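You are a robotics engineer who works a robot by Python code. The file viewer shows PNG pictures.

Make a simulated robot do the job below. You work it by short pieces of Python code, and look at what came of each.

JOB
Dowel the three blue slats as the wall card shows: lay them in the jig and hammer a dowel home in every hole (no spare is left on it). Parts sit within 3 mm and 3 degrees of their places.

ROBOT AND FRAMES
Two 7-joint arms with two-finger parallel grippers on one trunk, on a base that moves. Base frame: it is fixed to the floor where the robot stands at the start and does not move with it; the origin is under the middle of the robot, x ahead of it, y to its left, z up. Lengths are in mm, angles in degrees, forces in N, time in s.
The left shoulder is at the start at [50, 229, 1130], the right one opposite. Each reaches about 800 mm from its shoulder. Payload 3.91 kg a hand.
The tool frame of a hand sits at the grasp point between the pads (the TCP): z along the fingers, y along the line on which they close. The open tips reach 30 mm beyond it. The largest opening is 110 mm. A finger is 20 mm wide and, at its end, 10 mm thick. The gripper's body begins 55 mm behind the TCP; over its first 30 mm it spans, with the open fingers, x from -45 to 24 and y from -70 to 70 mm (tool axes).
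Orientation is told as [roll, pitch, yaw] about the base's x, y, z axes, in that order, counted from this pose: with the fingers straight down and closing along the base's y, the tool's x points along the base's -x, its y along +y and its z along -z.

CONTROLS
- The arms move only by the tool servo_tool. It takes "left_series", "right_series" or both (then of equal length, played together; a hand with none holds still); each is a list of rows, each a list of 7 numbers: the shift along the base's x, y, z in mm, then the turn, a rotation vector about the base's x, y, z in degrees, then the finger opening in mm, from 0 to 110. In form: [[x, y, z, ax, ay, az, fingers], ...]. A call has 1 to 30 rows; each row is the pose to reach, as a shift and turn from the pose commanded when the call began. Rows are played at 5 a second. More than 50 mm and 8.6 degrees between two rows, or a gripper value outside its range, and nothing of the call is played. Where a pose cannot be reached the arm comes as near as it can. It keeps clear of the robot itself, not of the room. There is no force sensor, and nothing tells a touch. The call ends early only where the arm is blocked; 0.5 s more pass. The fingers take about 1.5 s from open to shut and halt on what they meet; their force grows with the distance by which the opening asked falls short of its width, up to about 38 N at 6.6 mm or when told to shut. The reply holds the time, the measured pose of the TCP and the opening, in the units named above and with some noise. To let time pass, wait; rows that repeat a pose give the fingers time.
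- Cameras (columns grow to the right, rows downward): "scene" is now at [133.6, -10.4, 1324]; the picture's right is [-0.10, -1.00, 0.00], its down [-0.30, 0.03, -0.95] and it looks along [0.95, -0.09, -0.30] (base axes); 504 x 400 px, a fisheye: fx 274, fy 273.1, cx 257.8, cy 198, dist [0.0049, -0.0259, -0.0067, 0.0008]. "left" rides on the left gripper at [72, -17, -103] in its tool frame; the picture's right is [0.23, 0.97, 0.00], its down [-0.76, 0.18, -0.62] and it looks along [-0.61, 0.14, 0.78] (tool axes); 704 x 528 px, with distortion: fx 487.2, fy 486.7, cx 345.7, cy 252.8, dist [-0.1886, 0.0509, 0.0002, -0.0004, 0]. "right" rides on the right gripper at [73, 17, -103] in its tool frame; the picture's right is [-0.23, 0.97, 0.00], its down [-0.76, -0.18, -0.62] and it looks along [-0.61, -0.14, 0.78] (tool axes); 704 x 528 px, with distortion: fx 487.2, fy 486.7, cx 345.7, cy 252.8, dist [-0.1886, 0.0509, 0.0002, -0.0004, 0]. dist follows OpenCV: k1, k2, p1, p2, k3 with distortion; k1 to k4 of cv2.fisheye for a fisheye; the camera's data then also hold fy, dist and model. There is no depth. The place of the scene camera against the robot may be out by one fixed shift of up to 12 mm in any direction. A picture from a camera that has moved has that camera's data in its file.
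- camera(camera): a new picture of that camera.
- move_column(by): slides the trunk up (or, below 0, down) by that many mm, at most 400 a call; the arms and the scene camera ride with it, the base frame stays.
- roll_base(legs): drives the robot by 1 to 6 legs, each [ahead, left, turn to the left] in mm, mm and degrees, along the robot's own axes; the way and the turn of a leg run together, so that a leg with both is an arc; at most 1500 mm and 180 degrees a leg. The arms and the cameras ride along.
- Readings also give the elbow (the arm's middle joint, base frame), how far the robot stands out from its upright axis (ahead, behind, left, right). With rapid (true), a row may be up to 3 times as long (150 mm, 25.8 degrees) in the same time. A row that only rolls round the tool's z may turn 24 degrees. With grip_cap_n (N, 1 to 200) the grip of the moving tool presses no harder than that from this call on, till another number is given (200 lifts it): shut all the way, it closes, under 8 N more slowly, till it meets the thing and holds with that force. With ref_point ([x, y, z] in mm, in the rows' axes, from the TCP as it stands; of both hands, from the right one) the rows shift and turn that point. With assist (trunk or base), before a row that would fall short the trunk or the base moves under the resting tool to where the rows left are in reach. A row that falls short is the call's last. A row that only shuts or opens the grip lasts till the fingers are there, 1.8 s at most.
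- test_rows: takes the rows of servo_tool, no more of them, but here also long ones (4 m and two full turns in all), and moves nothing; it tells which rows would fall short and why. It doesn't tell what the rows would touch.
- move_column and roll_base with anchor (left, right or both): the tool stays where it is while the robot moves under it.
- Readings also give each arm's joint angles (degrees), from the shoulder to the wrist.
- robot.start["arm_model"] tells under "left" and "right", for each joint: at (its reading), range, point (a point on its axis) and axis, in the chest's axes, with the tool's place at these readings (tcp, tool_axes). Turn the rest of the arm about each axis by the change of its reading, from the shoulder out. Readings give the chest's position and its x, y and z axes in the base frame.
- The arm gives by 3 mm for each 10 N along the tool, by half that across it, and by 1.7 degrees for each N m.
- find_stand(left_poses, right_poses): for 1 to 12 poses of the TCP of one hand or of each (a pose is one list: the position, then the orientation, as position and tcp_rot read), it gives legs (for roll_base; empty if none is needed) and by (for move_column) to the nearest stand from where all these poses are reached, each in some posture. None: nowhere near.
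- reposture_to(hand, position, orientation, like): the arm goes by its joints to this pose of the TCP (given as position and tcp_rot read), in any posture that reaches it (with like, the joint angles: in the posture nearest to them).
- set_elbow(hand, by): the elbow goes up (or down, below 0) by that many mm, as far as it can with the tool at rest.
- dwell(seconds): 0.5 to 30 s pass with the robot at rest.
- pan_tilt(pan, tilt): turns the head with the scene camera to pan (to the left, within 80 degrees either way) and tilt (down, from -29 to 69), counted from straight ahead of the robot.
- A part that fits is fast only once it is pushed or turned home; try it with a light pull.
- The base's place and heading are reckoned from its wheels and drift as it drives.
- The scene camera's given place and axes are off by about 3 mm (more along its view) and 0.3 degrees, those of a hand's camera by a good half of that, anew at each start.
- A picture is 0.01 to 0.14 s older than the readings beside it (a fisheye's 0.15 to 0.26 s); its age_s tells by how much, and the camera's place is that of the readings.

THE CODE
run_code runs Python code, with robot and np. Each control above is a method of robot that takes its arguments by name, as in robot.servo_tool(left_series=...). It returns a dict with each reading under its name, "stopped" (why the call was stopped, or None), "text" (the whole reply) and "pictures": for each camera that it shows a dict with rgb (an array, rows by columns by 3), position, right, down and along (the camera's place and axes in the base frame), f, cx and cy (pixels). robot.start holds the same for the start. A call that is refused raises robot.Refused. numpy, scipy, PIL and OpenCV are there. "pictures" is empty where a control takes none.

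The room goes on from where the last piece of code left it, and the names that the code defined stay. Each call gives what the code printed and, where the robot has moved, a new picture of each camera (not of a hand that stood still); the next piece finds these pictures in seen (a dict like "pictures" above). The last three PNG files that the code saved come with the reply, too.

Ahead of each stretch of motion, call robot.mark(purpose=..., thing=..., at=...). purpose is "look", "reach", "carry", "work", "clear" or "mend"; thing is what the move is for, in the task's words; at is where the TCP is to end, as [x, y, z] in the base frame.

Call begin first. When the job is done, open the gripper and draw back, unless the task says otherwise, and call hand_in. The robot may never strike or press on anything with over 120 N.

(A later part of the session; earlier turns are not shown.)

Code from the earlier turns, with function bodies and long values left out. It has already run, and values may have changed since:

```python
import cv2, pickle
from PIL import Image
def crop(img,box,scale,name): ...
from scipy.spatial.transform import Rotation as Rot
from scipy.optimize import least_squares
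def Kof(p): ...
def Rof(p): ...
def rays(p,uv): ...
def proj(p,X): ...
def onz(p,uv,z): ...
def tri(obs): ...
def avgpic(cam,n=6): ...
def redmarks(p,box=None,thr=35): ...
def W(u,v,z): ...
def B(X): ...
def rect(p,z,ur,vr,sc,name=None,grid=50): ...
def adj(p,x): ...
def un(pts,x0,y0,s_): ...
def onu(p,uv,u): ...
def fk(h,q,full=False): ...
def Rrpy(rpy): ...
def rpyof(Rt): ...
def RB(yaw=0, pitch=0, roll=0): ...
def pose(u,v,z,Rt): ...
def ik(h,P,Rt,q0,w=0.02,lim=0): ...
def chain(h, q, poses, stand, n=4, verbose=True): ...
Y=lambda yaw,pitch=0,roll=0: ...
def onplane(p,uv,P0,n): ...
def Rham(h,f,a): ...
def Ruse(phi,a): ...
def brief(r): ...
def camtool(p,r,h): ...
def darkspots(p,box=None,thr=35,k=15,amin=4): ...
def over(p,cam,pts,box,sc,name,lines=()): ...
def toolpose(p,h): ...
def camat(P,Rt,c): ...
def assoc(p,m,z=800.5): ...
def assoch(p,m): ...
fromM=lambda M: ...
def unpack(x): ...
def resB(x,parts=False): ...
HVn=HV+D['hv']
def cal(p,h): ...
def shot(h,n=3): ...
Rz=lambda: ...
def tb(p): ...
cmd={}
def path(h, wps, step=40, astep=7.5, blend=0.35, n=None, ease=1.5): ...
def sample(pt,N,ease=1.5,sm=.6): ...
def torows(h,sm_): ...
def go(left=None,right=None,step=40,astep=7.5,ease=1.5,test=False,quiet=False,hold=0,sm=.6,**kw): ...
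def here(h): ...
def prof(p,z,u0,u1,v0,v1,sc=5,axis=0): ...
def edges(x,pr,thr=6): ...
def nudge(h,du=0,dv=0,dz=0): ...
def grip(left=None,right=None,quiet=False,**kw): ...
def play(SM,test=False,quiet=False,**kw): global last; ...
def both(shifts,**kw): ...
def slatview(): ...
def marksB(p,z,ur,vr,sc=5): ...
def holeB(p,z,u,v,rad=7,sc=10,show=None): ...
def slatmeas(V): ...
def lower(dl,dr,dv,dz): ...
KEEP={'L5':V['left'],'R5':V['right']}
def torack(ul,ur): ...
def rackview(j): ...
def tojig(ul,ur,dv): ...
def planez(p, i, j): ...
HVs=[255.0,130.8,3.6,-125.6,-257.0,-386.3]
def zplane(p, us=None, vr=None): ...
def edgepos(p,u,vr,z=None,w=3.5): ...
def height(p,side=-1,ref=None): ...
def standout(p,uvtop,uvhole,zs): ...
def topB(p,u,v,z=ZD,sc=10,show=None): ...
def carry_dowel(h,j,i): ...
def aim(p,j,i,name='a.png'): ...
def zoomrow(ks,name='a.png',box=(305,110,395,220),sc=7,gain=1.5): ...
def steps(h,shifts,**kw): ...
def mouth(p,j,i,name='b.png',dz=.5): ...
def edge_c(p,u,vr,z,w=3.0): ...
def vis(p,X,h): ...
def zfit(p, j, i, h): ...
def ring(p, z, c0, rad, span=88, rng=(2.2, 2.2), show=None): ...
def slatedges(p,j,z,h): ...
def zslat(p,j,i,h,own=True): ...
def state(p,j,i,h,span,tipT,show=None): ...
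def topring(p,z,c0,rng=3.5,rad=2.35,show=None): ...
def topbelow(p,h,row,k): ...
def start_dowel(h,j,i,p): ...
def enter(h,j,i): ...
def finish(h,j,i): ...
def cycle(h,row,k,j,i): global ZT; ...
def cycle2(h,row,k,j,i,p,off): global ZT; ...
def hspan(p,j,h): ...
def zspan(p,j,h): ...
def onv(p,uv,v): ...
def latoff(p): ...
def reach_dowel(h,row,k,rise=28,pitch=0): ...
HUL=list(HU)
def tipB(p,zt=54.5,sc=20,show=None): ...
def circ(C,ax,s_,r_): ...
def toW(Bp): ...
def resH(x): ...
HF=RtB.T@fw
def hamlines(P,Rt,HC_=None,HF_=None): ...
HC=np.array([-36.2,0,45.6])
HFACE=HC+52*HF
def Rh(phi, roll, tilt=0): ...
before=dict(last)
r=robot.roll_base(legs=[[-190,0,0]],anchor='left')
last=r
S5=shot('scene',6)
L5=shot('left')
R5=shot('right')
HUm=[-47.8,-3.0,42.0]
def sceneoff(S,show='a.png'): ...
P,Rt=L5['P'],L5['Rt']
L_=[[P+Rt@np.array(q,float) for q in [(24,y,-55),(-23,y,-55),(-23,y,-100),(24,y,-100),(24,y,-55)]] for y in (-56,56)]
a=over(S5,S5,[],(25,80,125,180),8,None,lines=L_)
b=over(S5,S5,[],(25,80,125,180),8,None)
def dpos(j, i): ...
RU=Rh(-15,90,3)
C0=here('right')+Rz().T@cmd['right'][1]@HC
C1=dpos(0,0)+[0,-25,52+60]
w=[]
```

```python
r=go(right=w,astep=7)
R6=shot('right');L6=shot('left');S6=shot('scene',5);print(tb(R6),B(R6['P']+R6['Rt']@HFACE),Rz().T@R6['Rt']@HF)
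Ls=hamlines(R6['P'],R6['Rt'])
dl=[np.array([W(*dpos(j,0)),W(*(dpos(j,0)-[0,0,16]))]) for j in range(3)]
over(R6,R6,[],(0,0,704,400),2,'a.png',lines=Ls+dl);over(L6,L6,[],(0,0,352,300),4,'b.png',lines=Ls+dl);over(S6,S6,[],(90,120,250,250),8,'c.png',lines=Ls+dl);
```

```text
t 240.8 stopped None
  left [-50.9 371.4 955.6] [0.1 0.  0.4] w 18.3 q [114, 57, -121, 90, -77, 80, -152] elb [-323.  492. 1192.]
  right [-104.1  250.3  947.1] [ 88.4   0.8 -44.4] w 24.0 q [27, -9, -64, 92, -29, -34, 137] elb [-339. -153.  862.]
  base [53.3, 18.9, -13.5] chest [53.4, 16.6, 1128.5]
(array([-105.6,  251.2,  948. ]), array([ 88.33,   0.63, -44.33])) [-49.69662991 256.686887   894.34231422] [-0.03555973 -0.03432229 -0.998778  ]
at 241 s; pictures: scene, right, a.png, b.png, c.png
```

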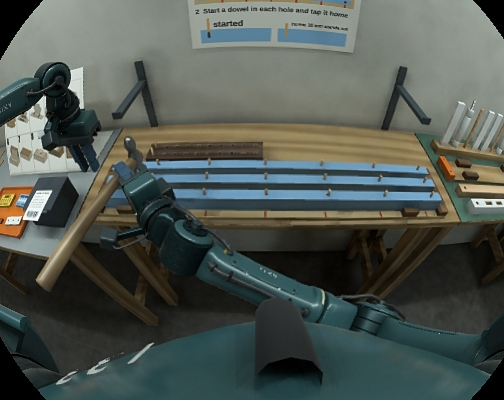

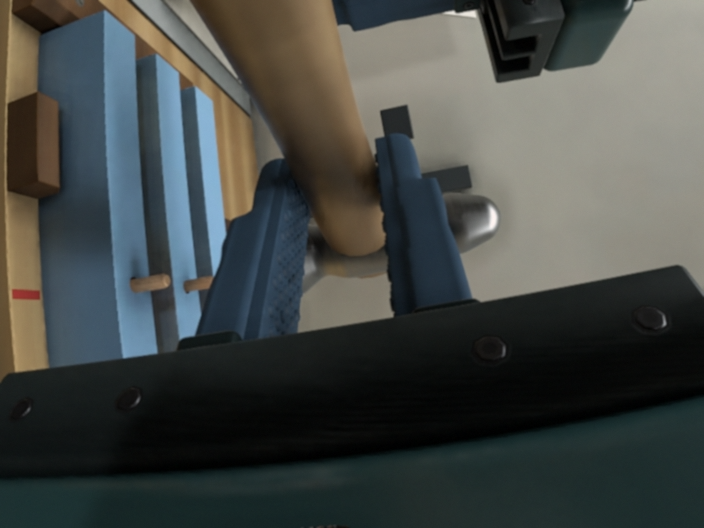

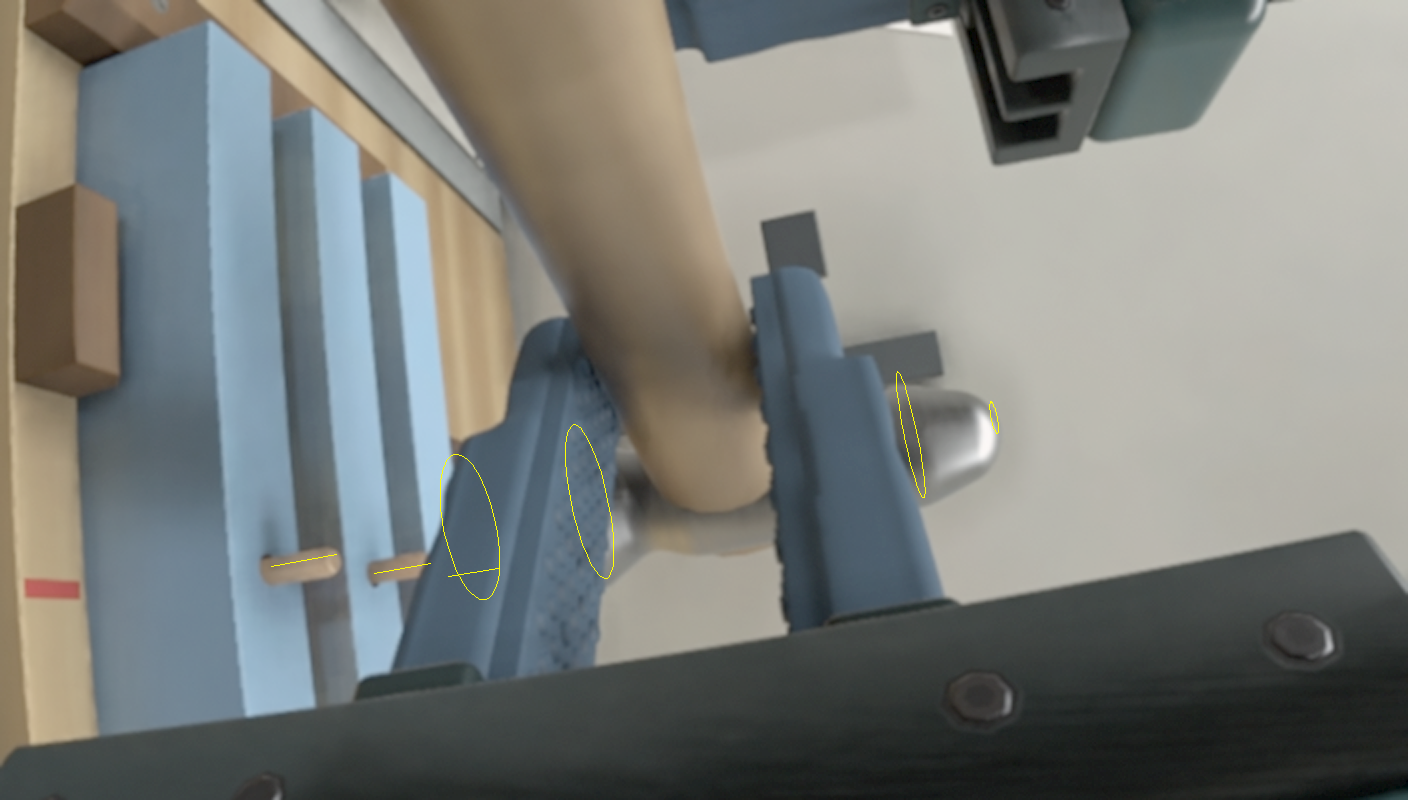

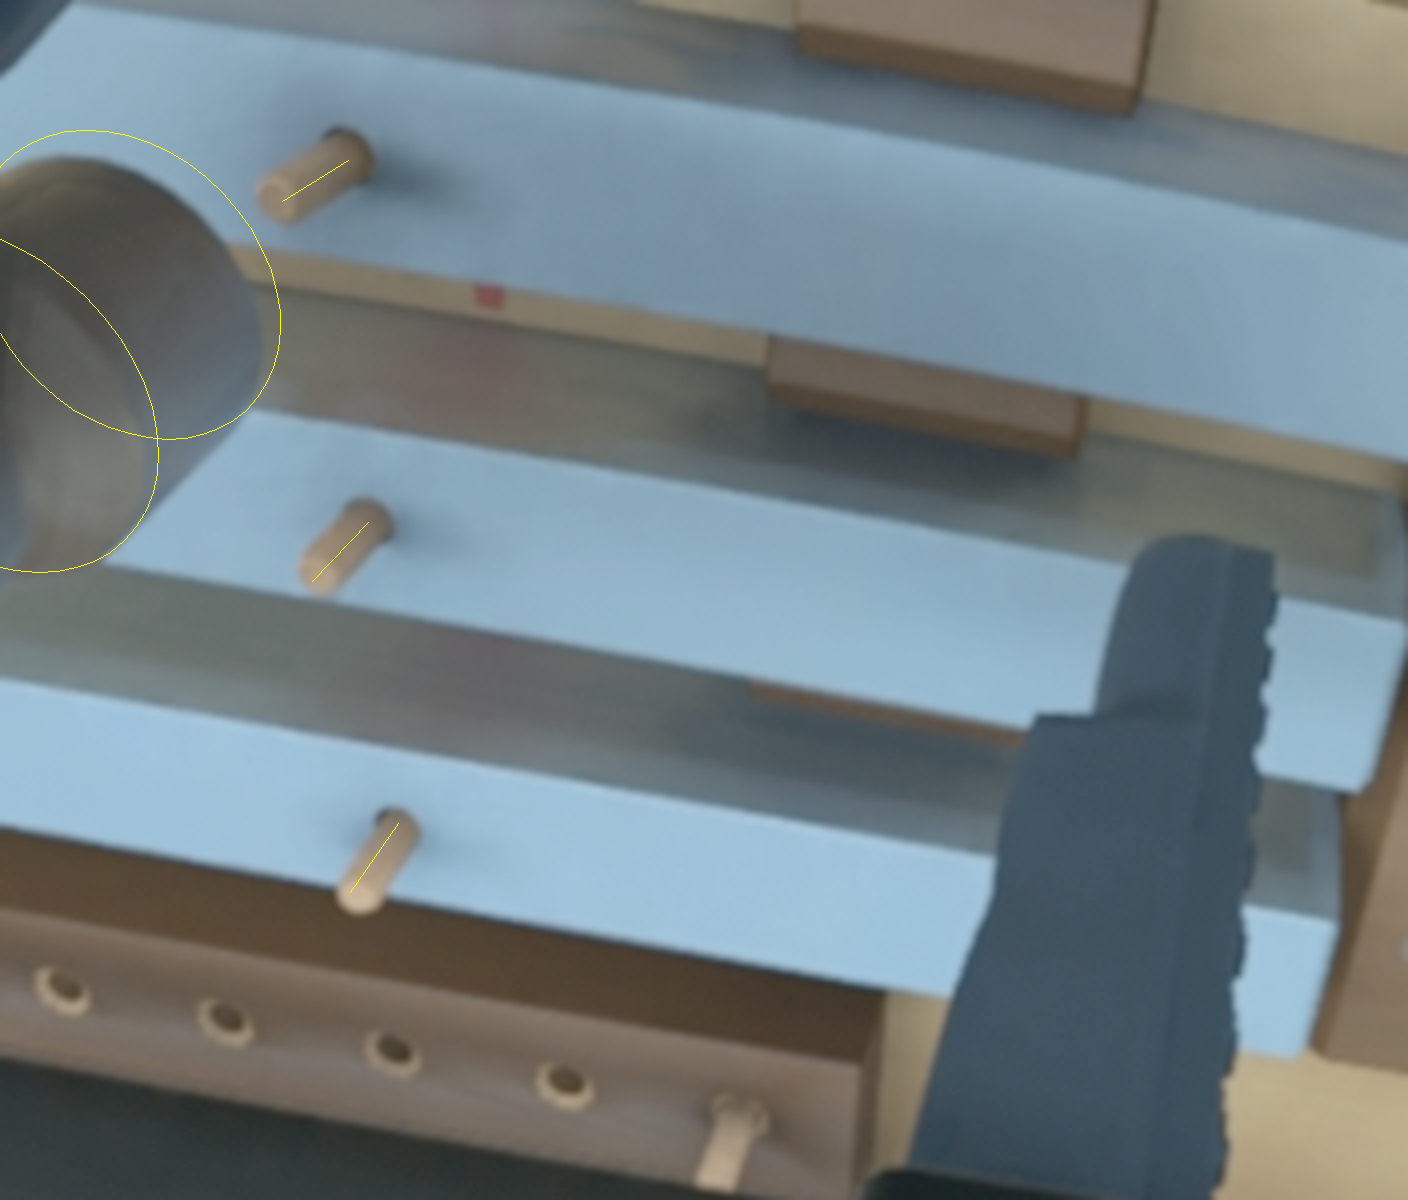

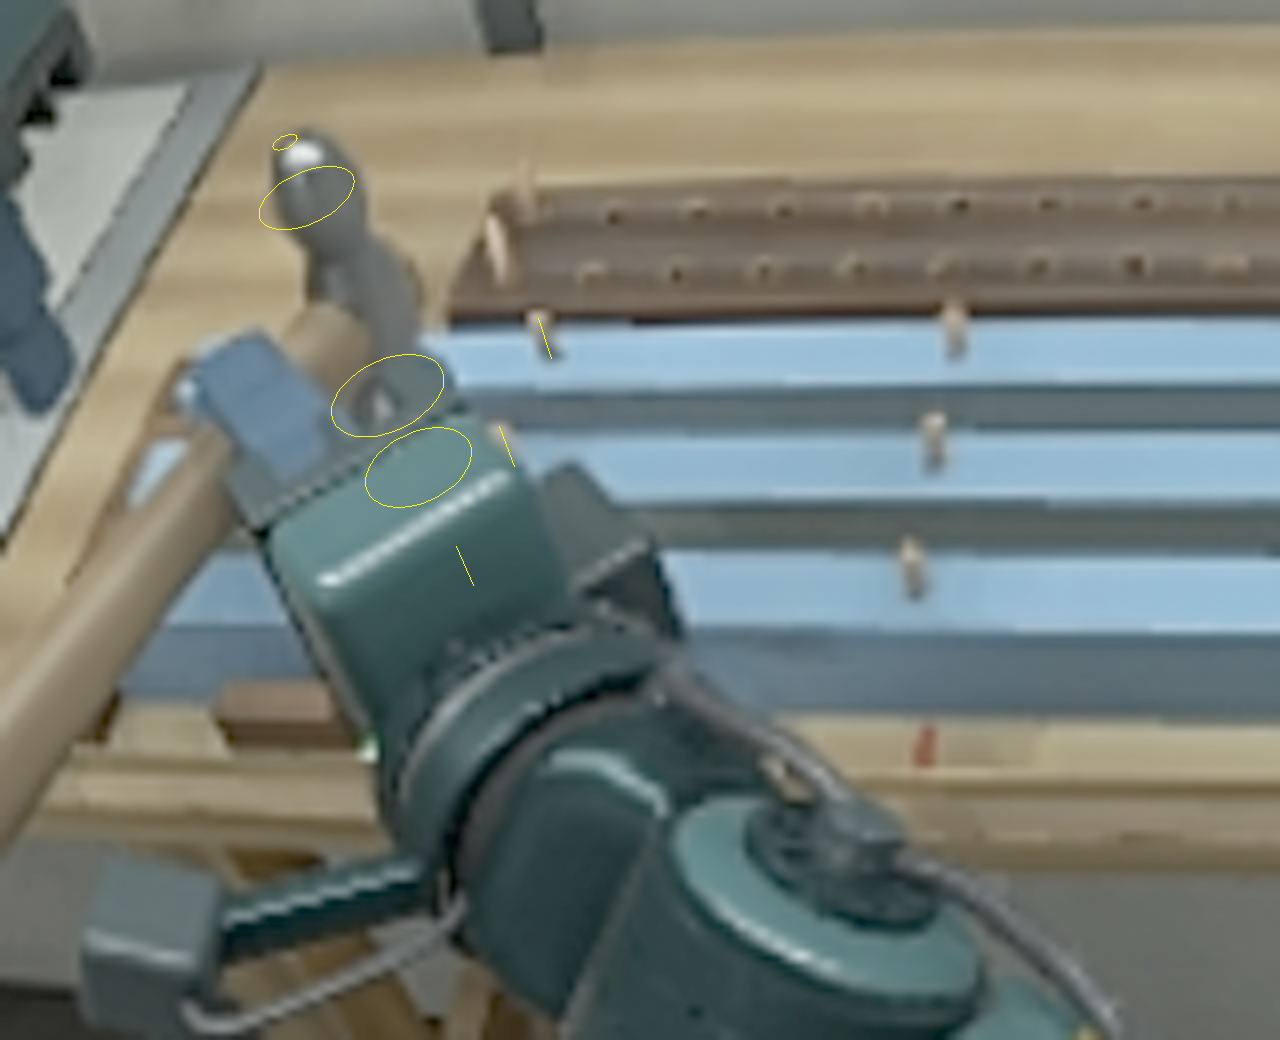

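```python
rimL=un([(10,175),(70,157),(130,170),(190,203),(235,255),(262,330),(260,395)],0,0,4)
shL=un([(10,268),(60,295),(110,350),(140,420),(143,490)],0,0,4)
def dist(cam,curve,uv):
    c=proj(cam,curve);cc=np.concatenate([c[:-1]+(c[1:]-c[:-1])*t for t in np.linspace(0,1,10,endpoint=False)]);return [np.min(np.linalg.norm(cc-u_,axis=1)) for u_ in uv]
def resF(x):
    hc=HC+x[:3];hf=HF+[x[3],0,x[4]];hf=hf/np.linalg.norm(hf);Ls=hamlines(R6['P']+x[5:8],R6['Rt'],hc,hf)
    tipR=proj(R6,R6['P']+R6['Rt']@(hc-52*hf))[0]-un([(999,432)],0,0,2)[0]
    return np.r_[dist(L6,Ls[0],rimL),dist(L6,Ls[1],shL),tipR,x[1]/.5,x[0]/3,x[2]/3,x[3]/.03,x[4]/.03,x[5:8]/1.]
f=least_squares(resF,np.array([-1.5,0,0,0,0,0,0,0.])+1e-3,diff_step=None,x_scale=[1,1,1,.01,.01,1,1,1]);x=f.x;print(np.round(x,3),np.round(f.fun,1))
hc=HC+x[:3];hf=HF+[x[3],0,x[4]];hf/=np.linalg.norm(hf);print(B(R6['P']+x[5:8]+R6['Rt']@(hc+52*hf)),Rz().T@R6['Rt']@hf)
a=over(R6,R6,[],(115,255,225,310),12,'a.png')
over(L6,L6,[],(0,0,150,170),6,'b.png',lines=hamlines(R6['P']+x[5:8],R6['Rt'],hc,hf));
```

```text
[-3.402 -0.469 -0.96  -0.028  0.02   0.049  0.954 -1.036] [ 0.6  0.2  0.8  0.5  0.6  0.6  0.7  0.5  0.9  1.   0.4  0.2  0.2 -0.5
 -0.9 -1.1 -0.3 -0.9  0.7  0.   1.  -1. ]
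[-46.34731057 254.27318499 892.80594959] [-0.00108213 -0.03968635 -0.9992116 ]
at 241 s; pictures: a.png, b.png
```

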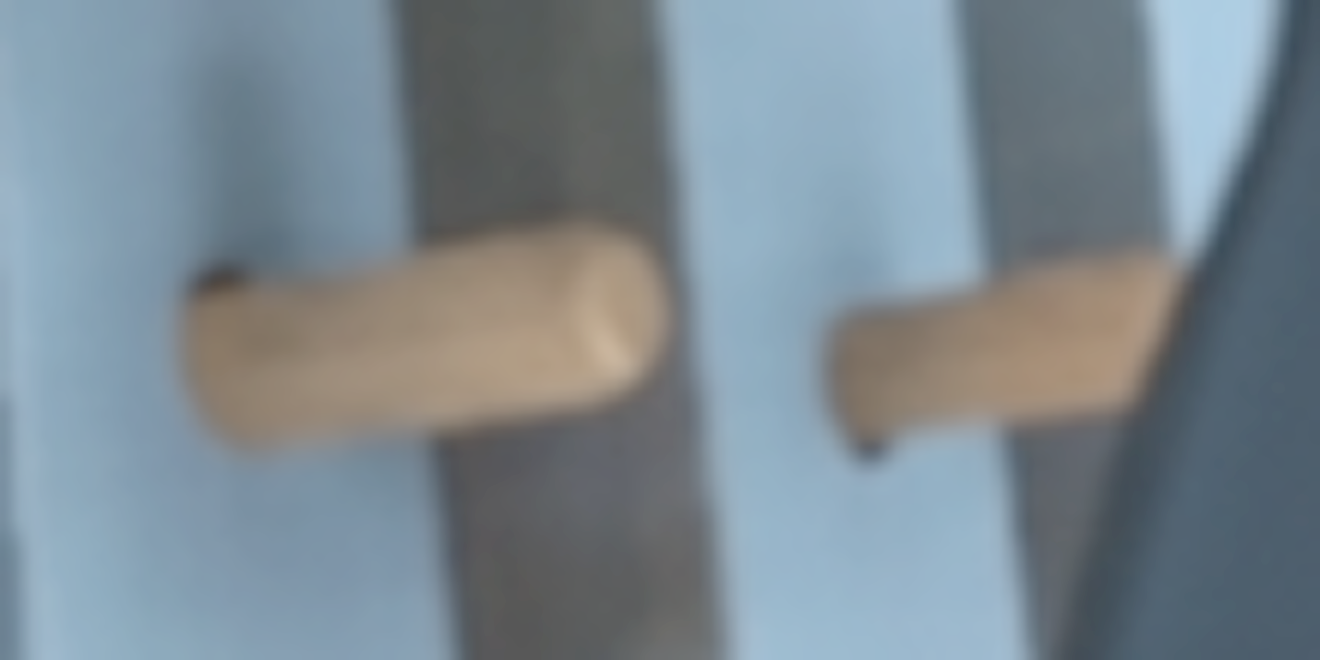

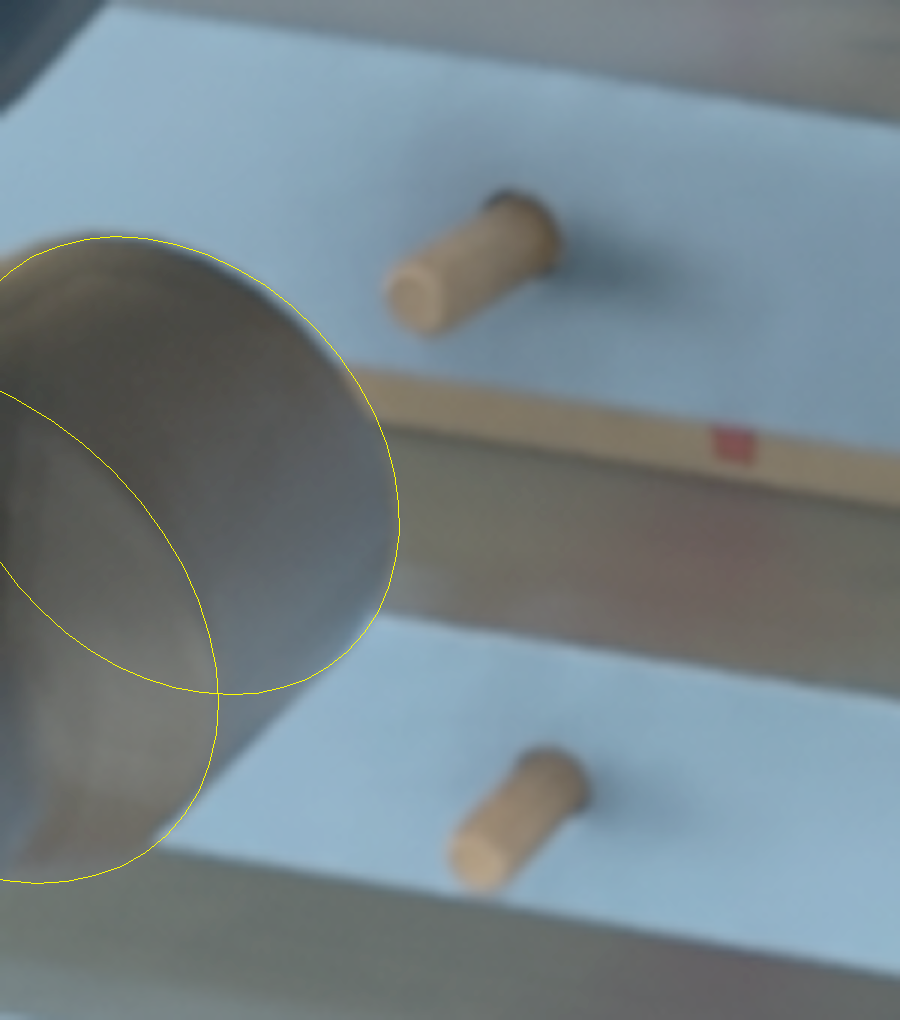

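```python
HC,HF=hc,hf;HFACE=HC+52*HF
print('stand-out before',standout(R6,un([(628,310)],115,255,12),un([(243,357)],115,255,12),846.5))
def taps(gap,H=50,over_=7,n=2,dxy=(0,0),end=35,rep=1):
    # from a face `gap` above the dowel: lift to H, strike to `over_` below its top, n times
    z=[];a,b=dxy
    for k in range(n): z+=[H-gap,H-gap]+[-gap-over_]*(1+rep)
    z+=[end-gap,end-gap]
    if abs(H-gap)<3: z=z[1:]
    return steps('right',[(a,b,x_) for x_ in z],rapid=True)
robot.mark(purpose="work",thing="tap the front slat's first dowel home",at=[float(x_) for x_ in W(*(dpos(0,0)-RU@HFACE))])
r=taps(30.3,dxy=(-1.5,1.5),end=30.3);brief(r)
R7=shot('right');L7=shot('left');print(tb(R7),B(R7['P']+R7['Rt']@HFACE))
Image.fromarray(np.vstack([over(q,q,[],(115,255,225,310),10,None) for q in (R6,R7)])).save('a.png')
Image.fromarray(np.hstack([over(q,q,[],(0,0,150,170),5,None,lines=hamlines(R_['P'],R_['Rt'])) for q,R_ in ((L6,R6),(L7,R7))])).save('b.png')
Image.fromarray(np.hstack([over(q,q,[],(170,0,540,340),2,None,lines=hamlines(q['P'],q['Rt'])) for q in (R6,R7)])).save('c.png')
```

```text
stand-out before (np.float64(15.822624584398), array([-48.95, 255.46, 846.5 ]), array([-48.84, 254.71, 862.32]))
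t 243.2 stopped None
  left [-50.9 371.5 955.5] [0.1 0.  0.4] w 18.3 q [114, 57, -121, 90, -77, 80, -152] elb [-323.  492. 1192.]
  right [-105.5  254.6  949.8] [ 88.1   0.9 -44.9] w 24.0 q [29, -9, -66, 92, -30, -36, 140] elb [-327. -156.  864.]
  base [53.4, 18.9, -13.5] chest [53.6, 17.2, 1127.5]
(array([-107.3,  253.1,  949.6]), array([ 88.13,   0.69, -44.77])) [-48.00230051 254.77293087 895.23637657]
at 243 s; pictures: scene, a.png, b.png, c.png
```

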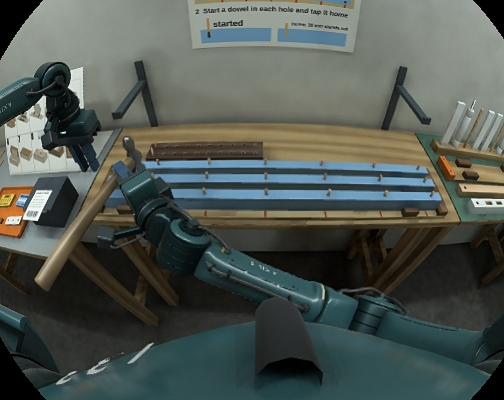

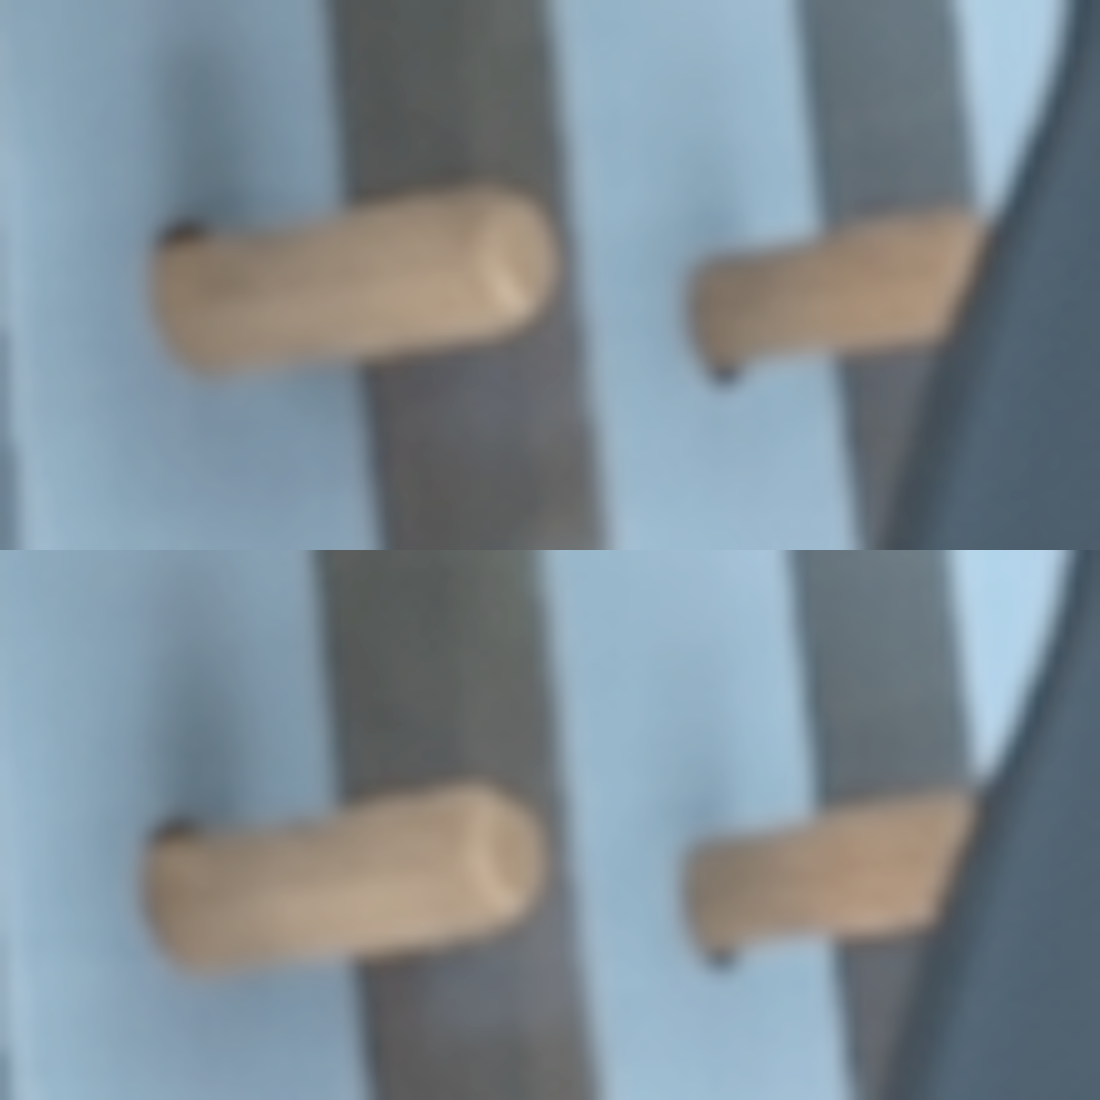

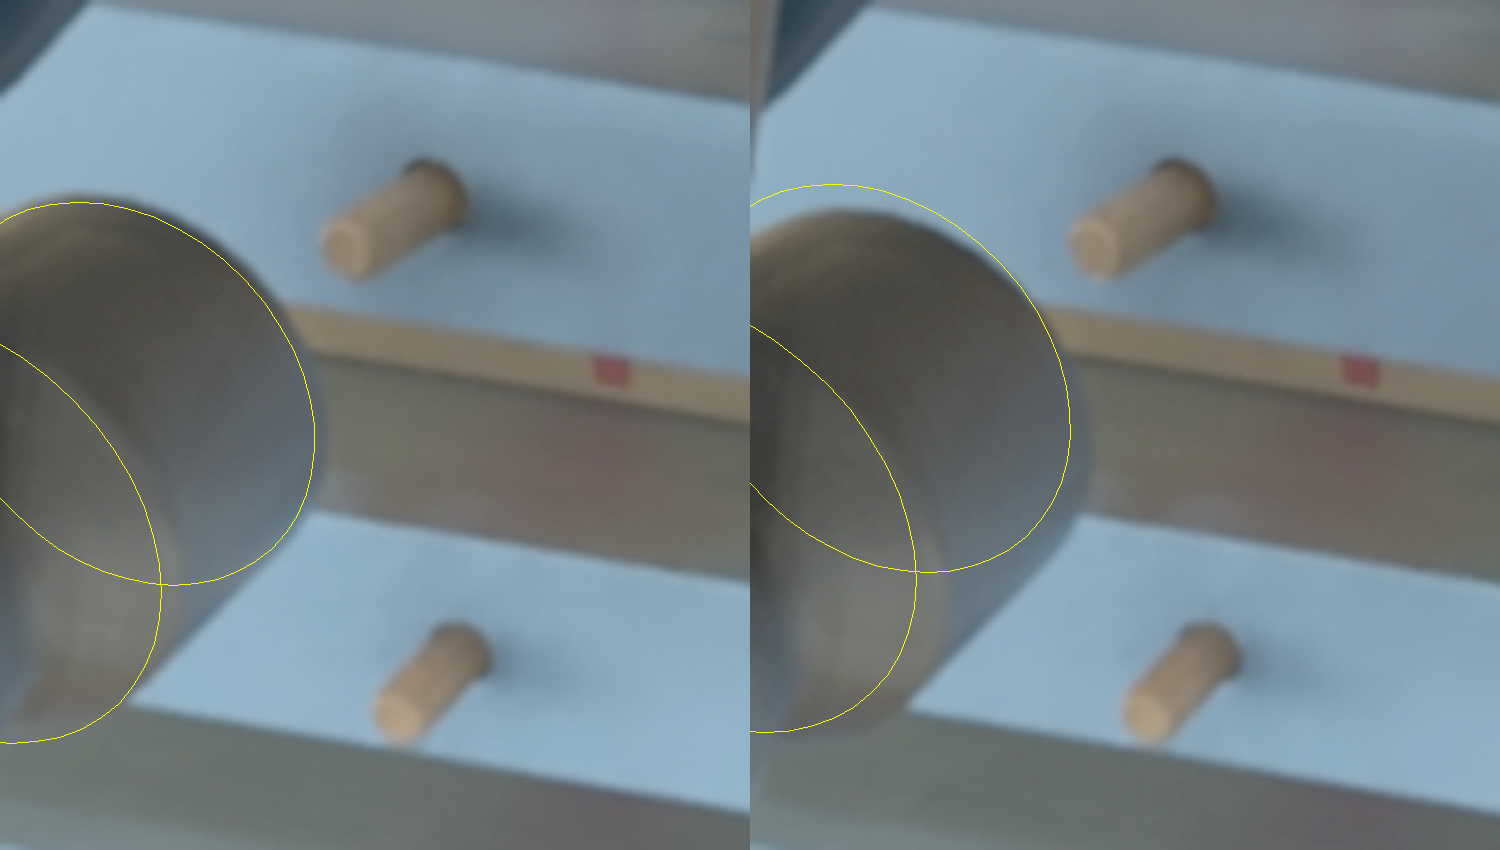

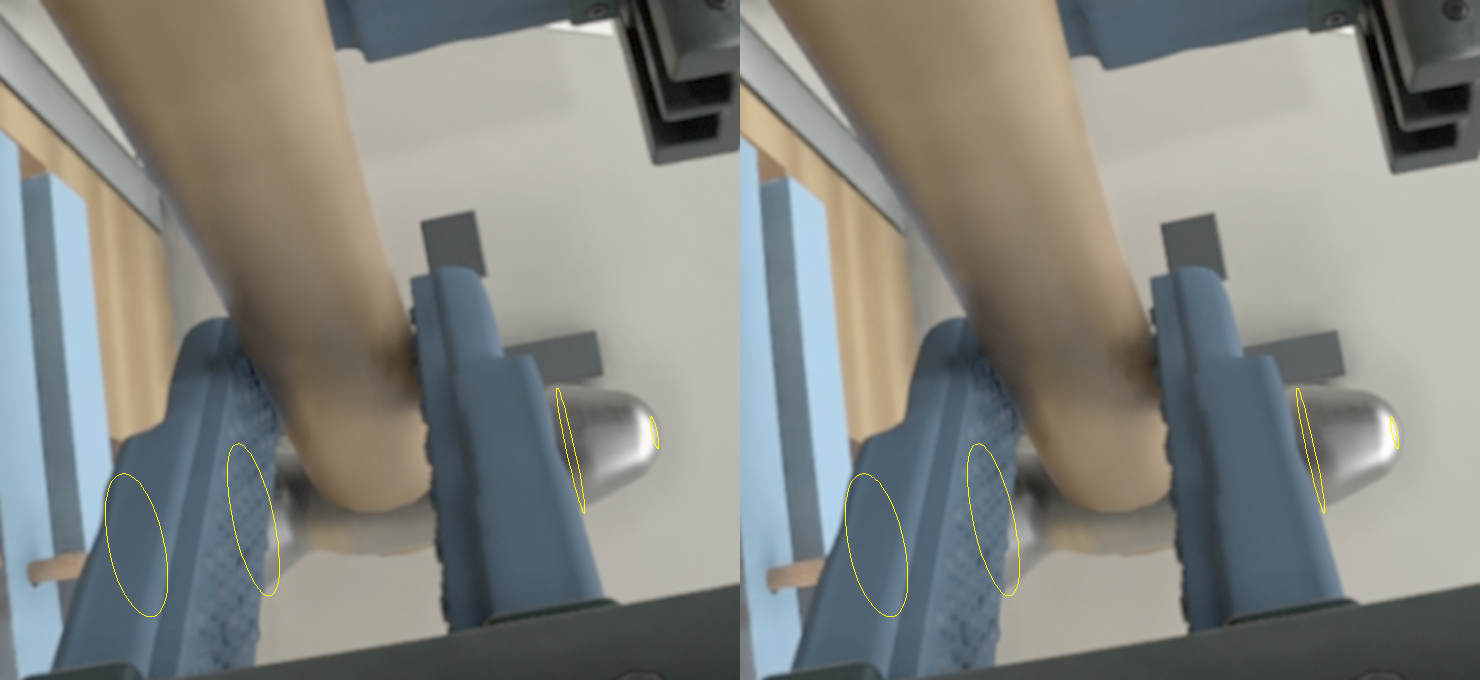

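```python
z0=here('right')[2];print(here('right'))
r=go(right=[(nudge('right',0,0,-24),None,None,14),(nudge('right',0,0,-36.5),None,None,6)],sm=.3)
R8=shot('right');L8=shot('left');print(here('right'),tb(R8),B(R8['P']+R8['Rt']@HFACE))
Image.fromarray(np.hstack([over(q,q,[],(0,0,150,170),5,None,lines=hamlines(R_['P'],R_['Rt'])) for q,R_ in ((L7,R7),(L8,R8))])).save('b.png')
Image.fromarray(np.hstack([over(q,q,[],(150,0,520,340),2,None,lines=hamlines(q['P'],q['Rt'])) for q in (R7,R8)])).save('c.png')
```

```text
[-105.68680239  252.80370087  951.23802935]
t 244.7 stopped None
  left [-51.2 371.3 955.9] [0.1 0.  0.4] w 18.3 q [114, 57, -121, 90, -77, 80, -152] elb [-323.  492. 1192.]
  right [-105.2  253.5  915.1] [ 88.8   0.3 -44.7] w 24.0 q [25, -9, -65, 88, -38, -29, 144] elb [-345. -153.  857.]
  base [53.4, 18.9, -13.5] chest [53.9, 17.2, 1128.2]
[-105.68680239  252.80370087  914.73802935] (array([-107.3,  254. ,  916.4]), array([ 88.86,   0.29, -44.68])) [-47.29073892 255.99702357 862.85878558]
at 245 s; pictures: scene, right, b.png, c.png
```

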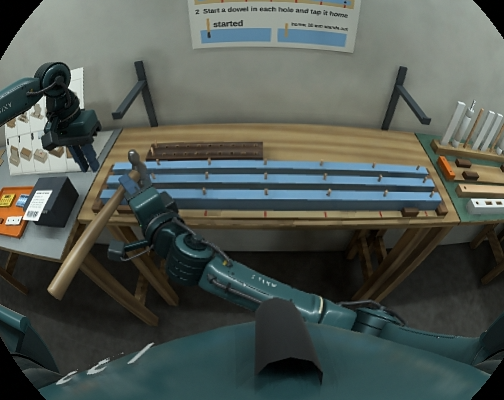

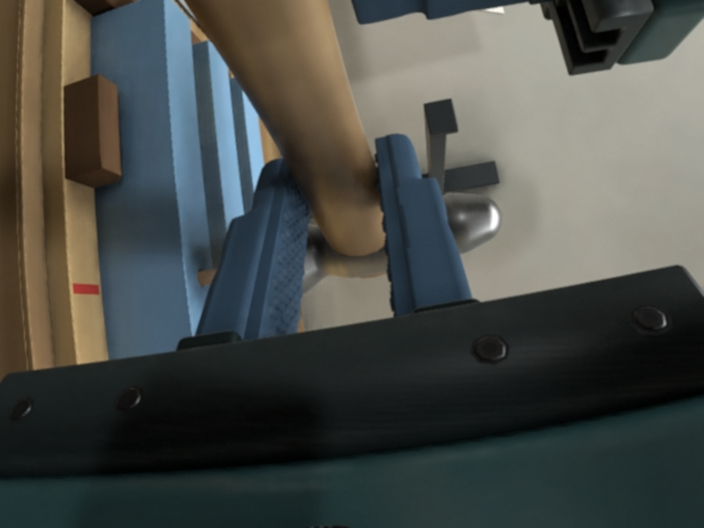

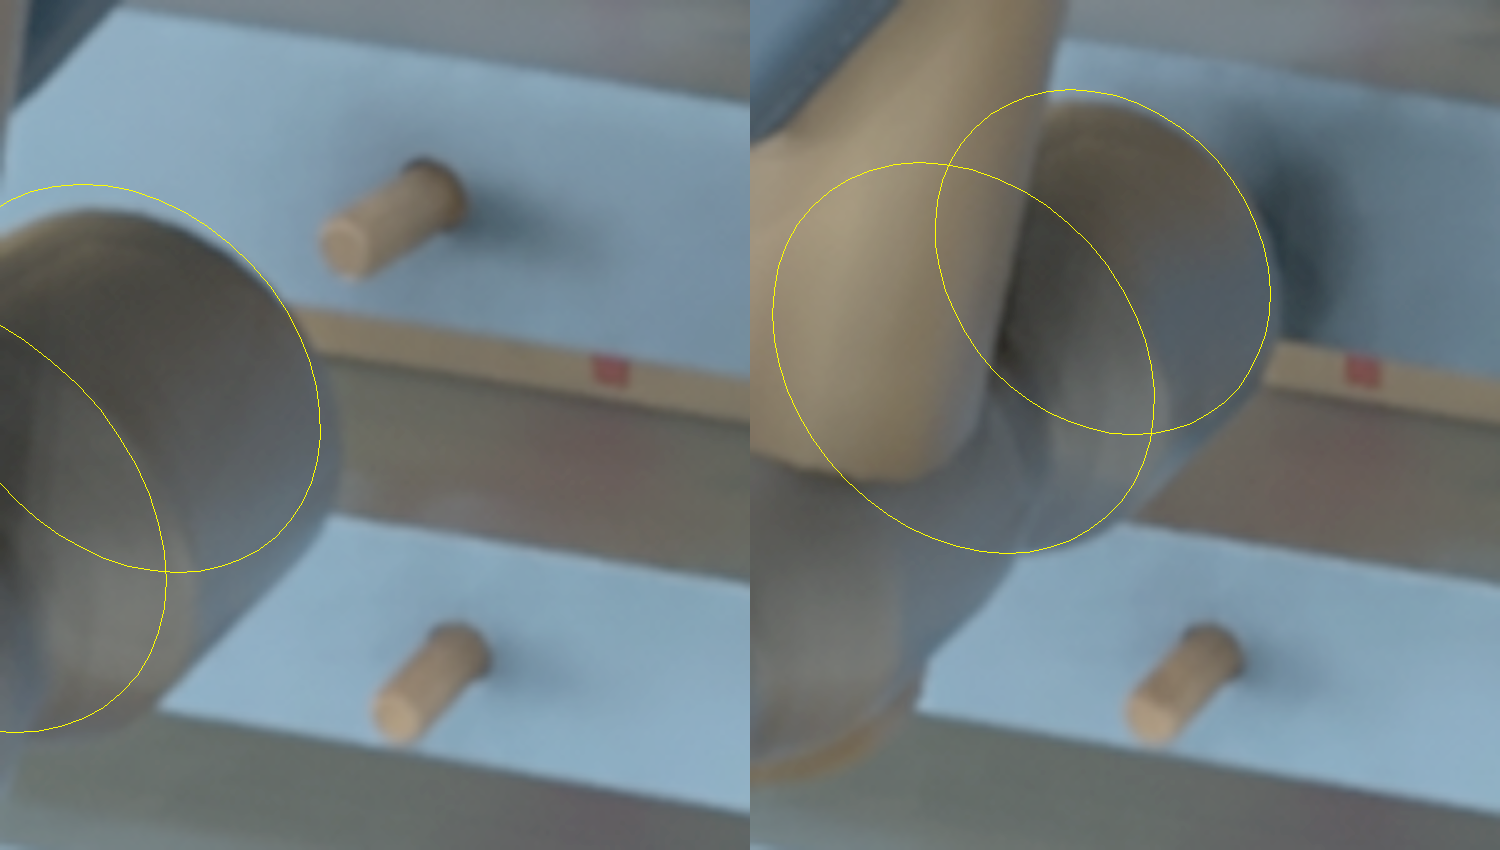

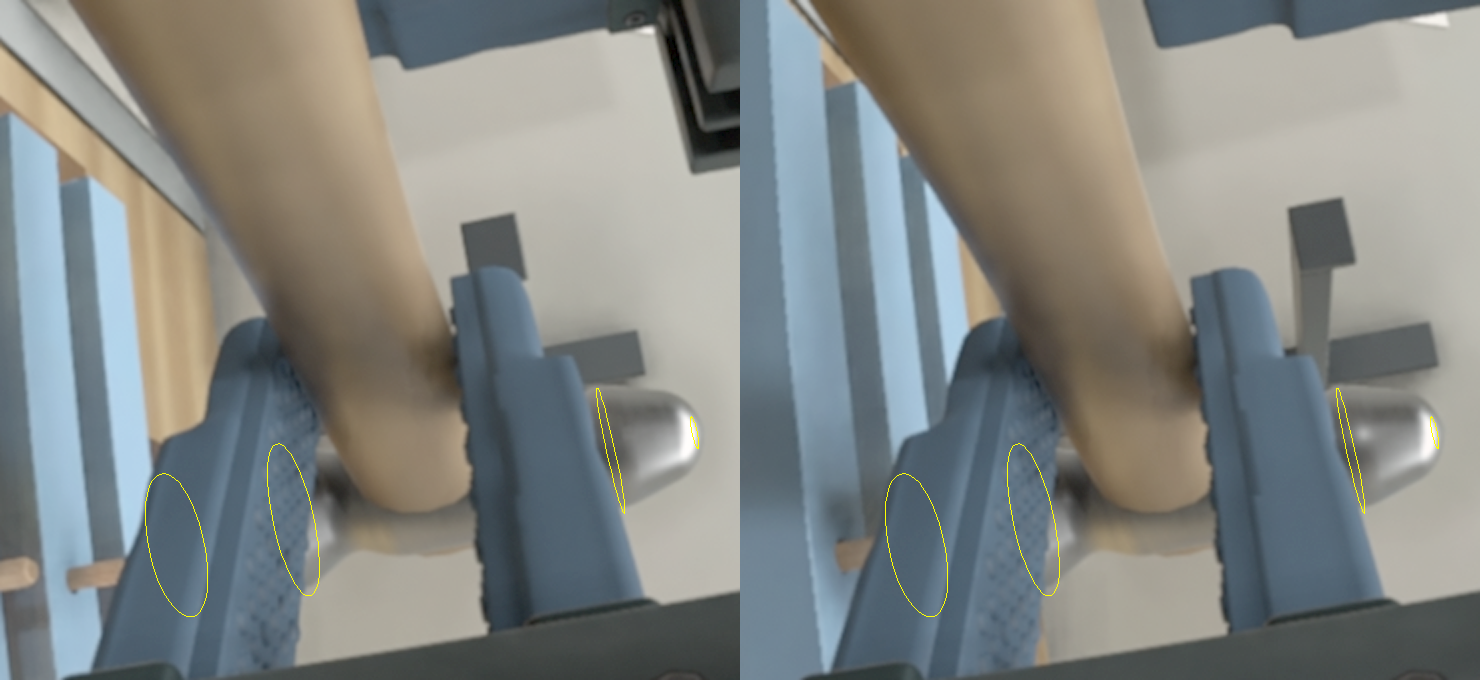

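```python
ZC=918.7   # commanded height of first touch here
gap=here('right')[2]-ZC
r=taps(gap,H=70,over_=10,n=2,end=35);brief(r)
R9=shot('right');L9=shot('left');print(here('right'),tb(R9),B(R9['P']+R9['Rt']@HFACE))
Image.fromarray(np.vstack([over(q,q,[],(115,255,225,310),10,None) for q in (R7,R9)])).save('a.png')
Image.fromarray(np.hstack([over(q,q,[],(0,0,150,170),5,None,lines=hamlines(R_['P'],R_['Rt'])) for q,R_ in ((L7,R7),(L9,R9))])).save('b.png')
Image.fromarray(np.hstack([over(q,q,[],(150,0,520,340),2,None,lines=hamlines(q['P'],q['Rt'])) for q in (R7,R9)])).save('c.png')
```

```text
t 247.4 stopped None
  left [-50.9 371.5 955.7] [0.1 0.  0.4] w 18.3 q [114, 57, -121, 90, -77, 80, -152] elb [-323.  492. 1192.]
  right [-104.5  253.8  954.9] [ 88.1   0.7 -44.8] w 24.0 q [32, -8, -68, 93, -30, -38, 144] elb [-313. -159.  873.]
  base [53.4, 18.9, -13.5] chest [54.4, 17.3, 1128.0]
[-105.68680239  252.80370087  953.7       ] (array([-107.6,  255. ,  954. ]), array([ 88.1 ,   0.78, -44.68])) [-48.39477869 256.81491799 899.56371905]
at 247 s; pictures: scene, right, a.png, b.png, c.png
```

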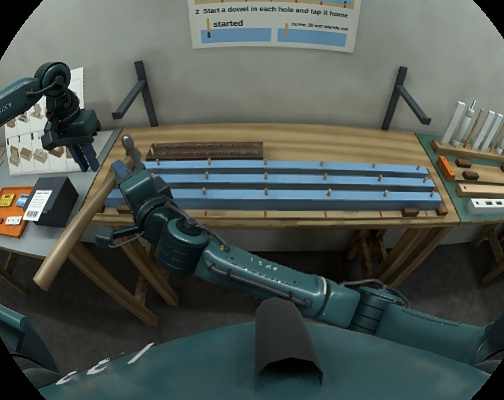

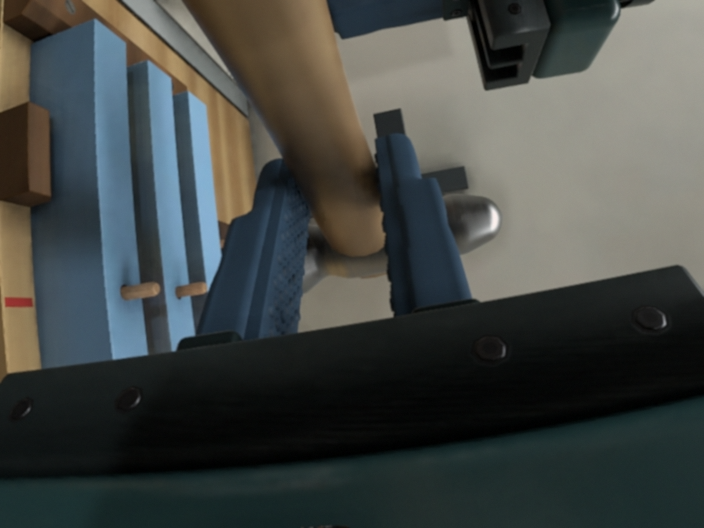

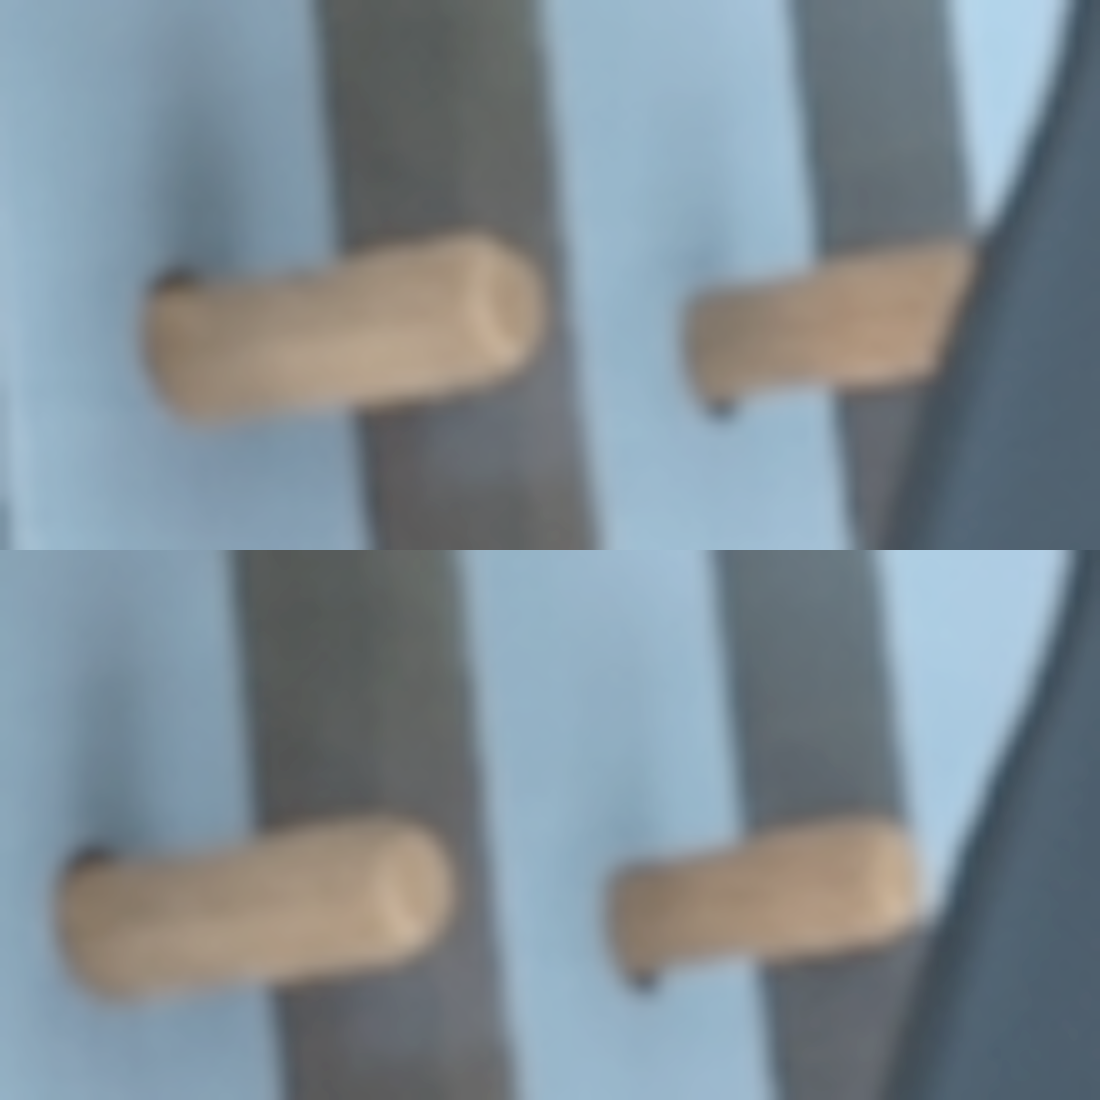

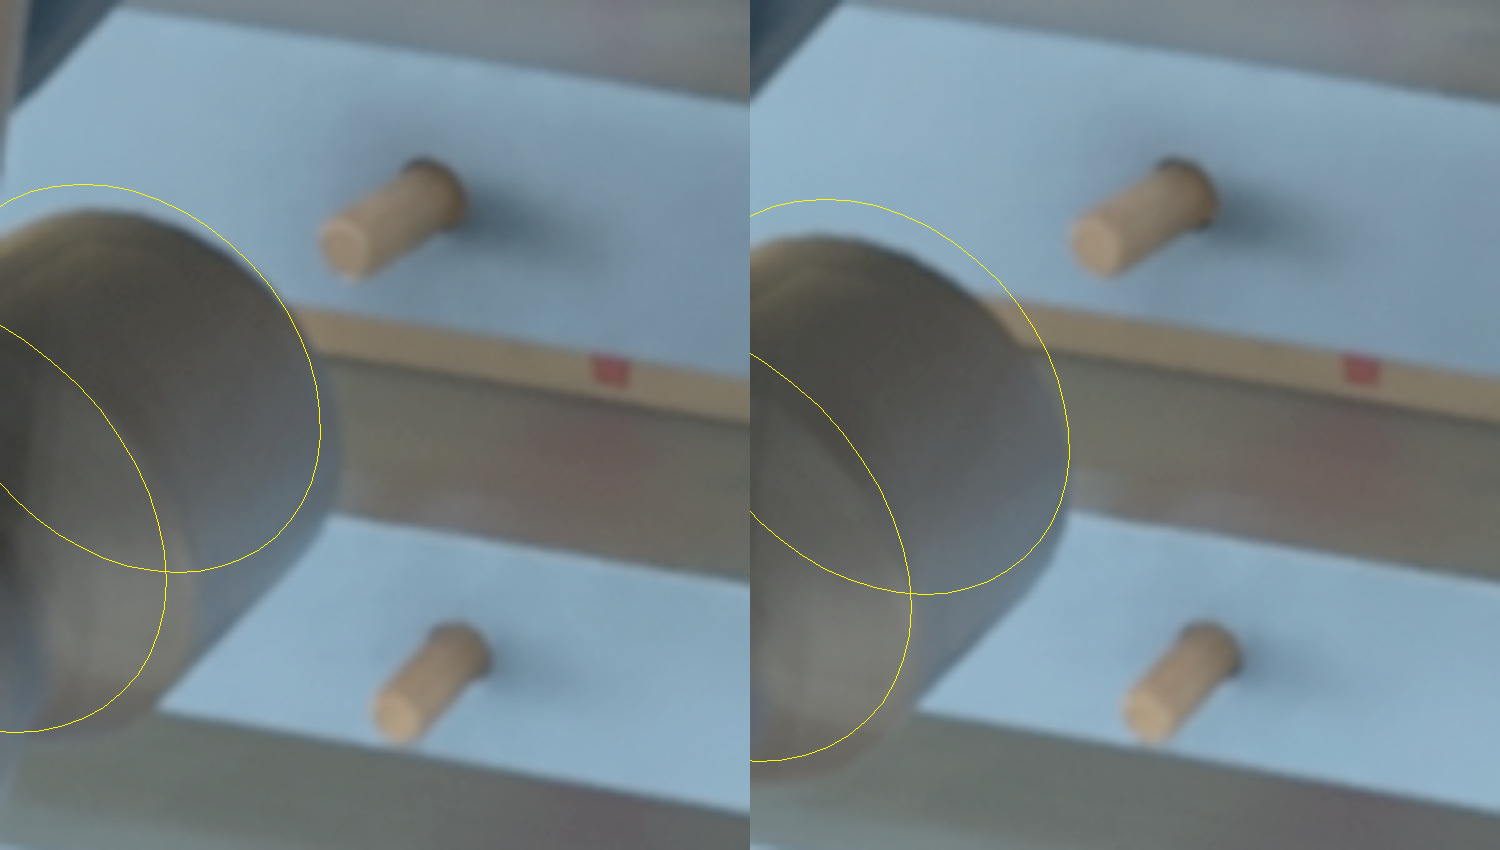

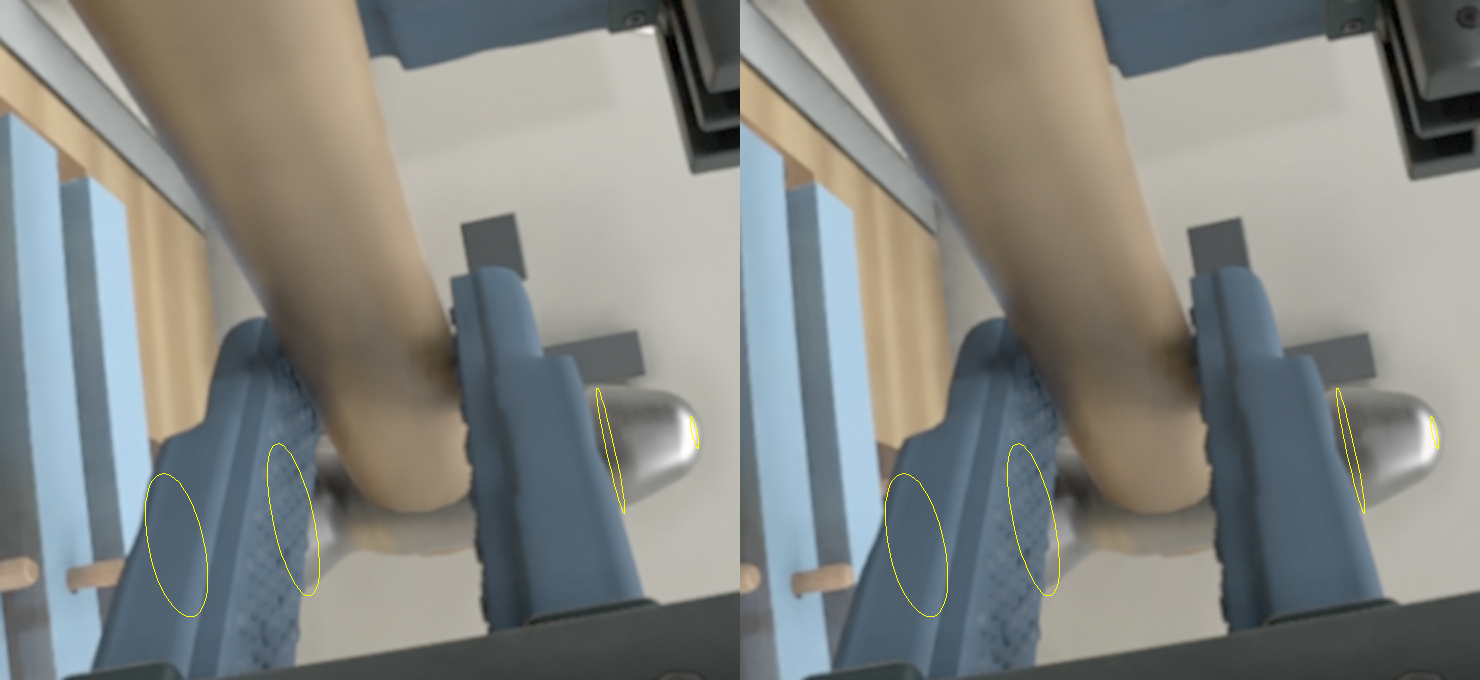

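```python
import inspect
S=shot('scene',3);pL=shot('left',3);pR=shot('right',3)
Image.fromarray(cv2.resize(S['rgb'],None,fx=2,fy=2,interpolation=cv2.INTER_CUBIC)).save('s.png')
Image.fromarray(pL['rgb']).save('l.png');Image.fromarray(pR['rgb']).save('r.png')
print(here('left'),here('right'),HUm)
```

```text
[-50.31047224 371.9858517  955.        ] [-105.68680239  252.80370087  953.7       ] [-47.8, -3.0, 42.0]
at 247 s; pictures: s.png, l.png, r.png
```

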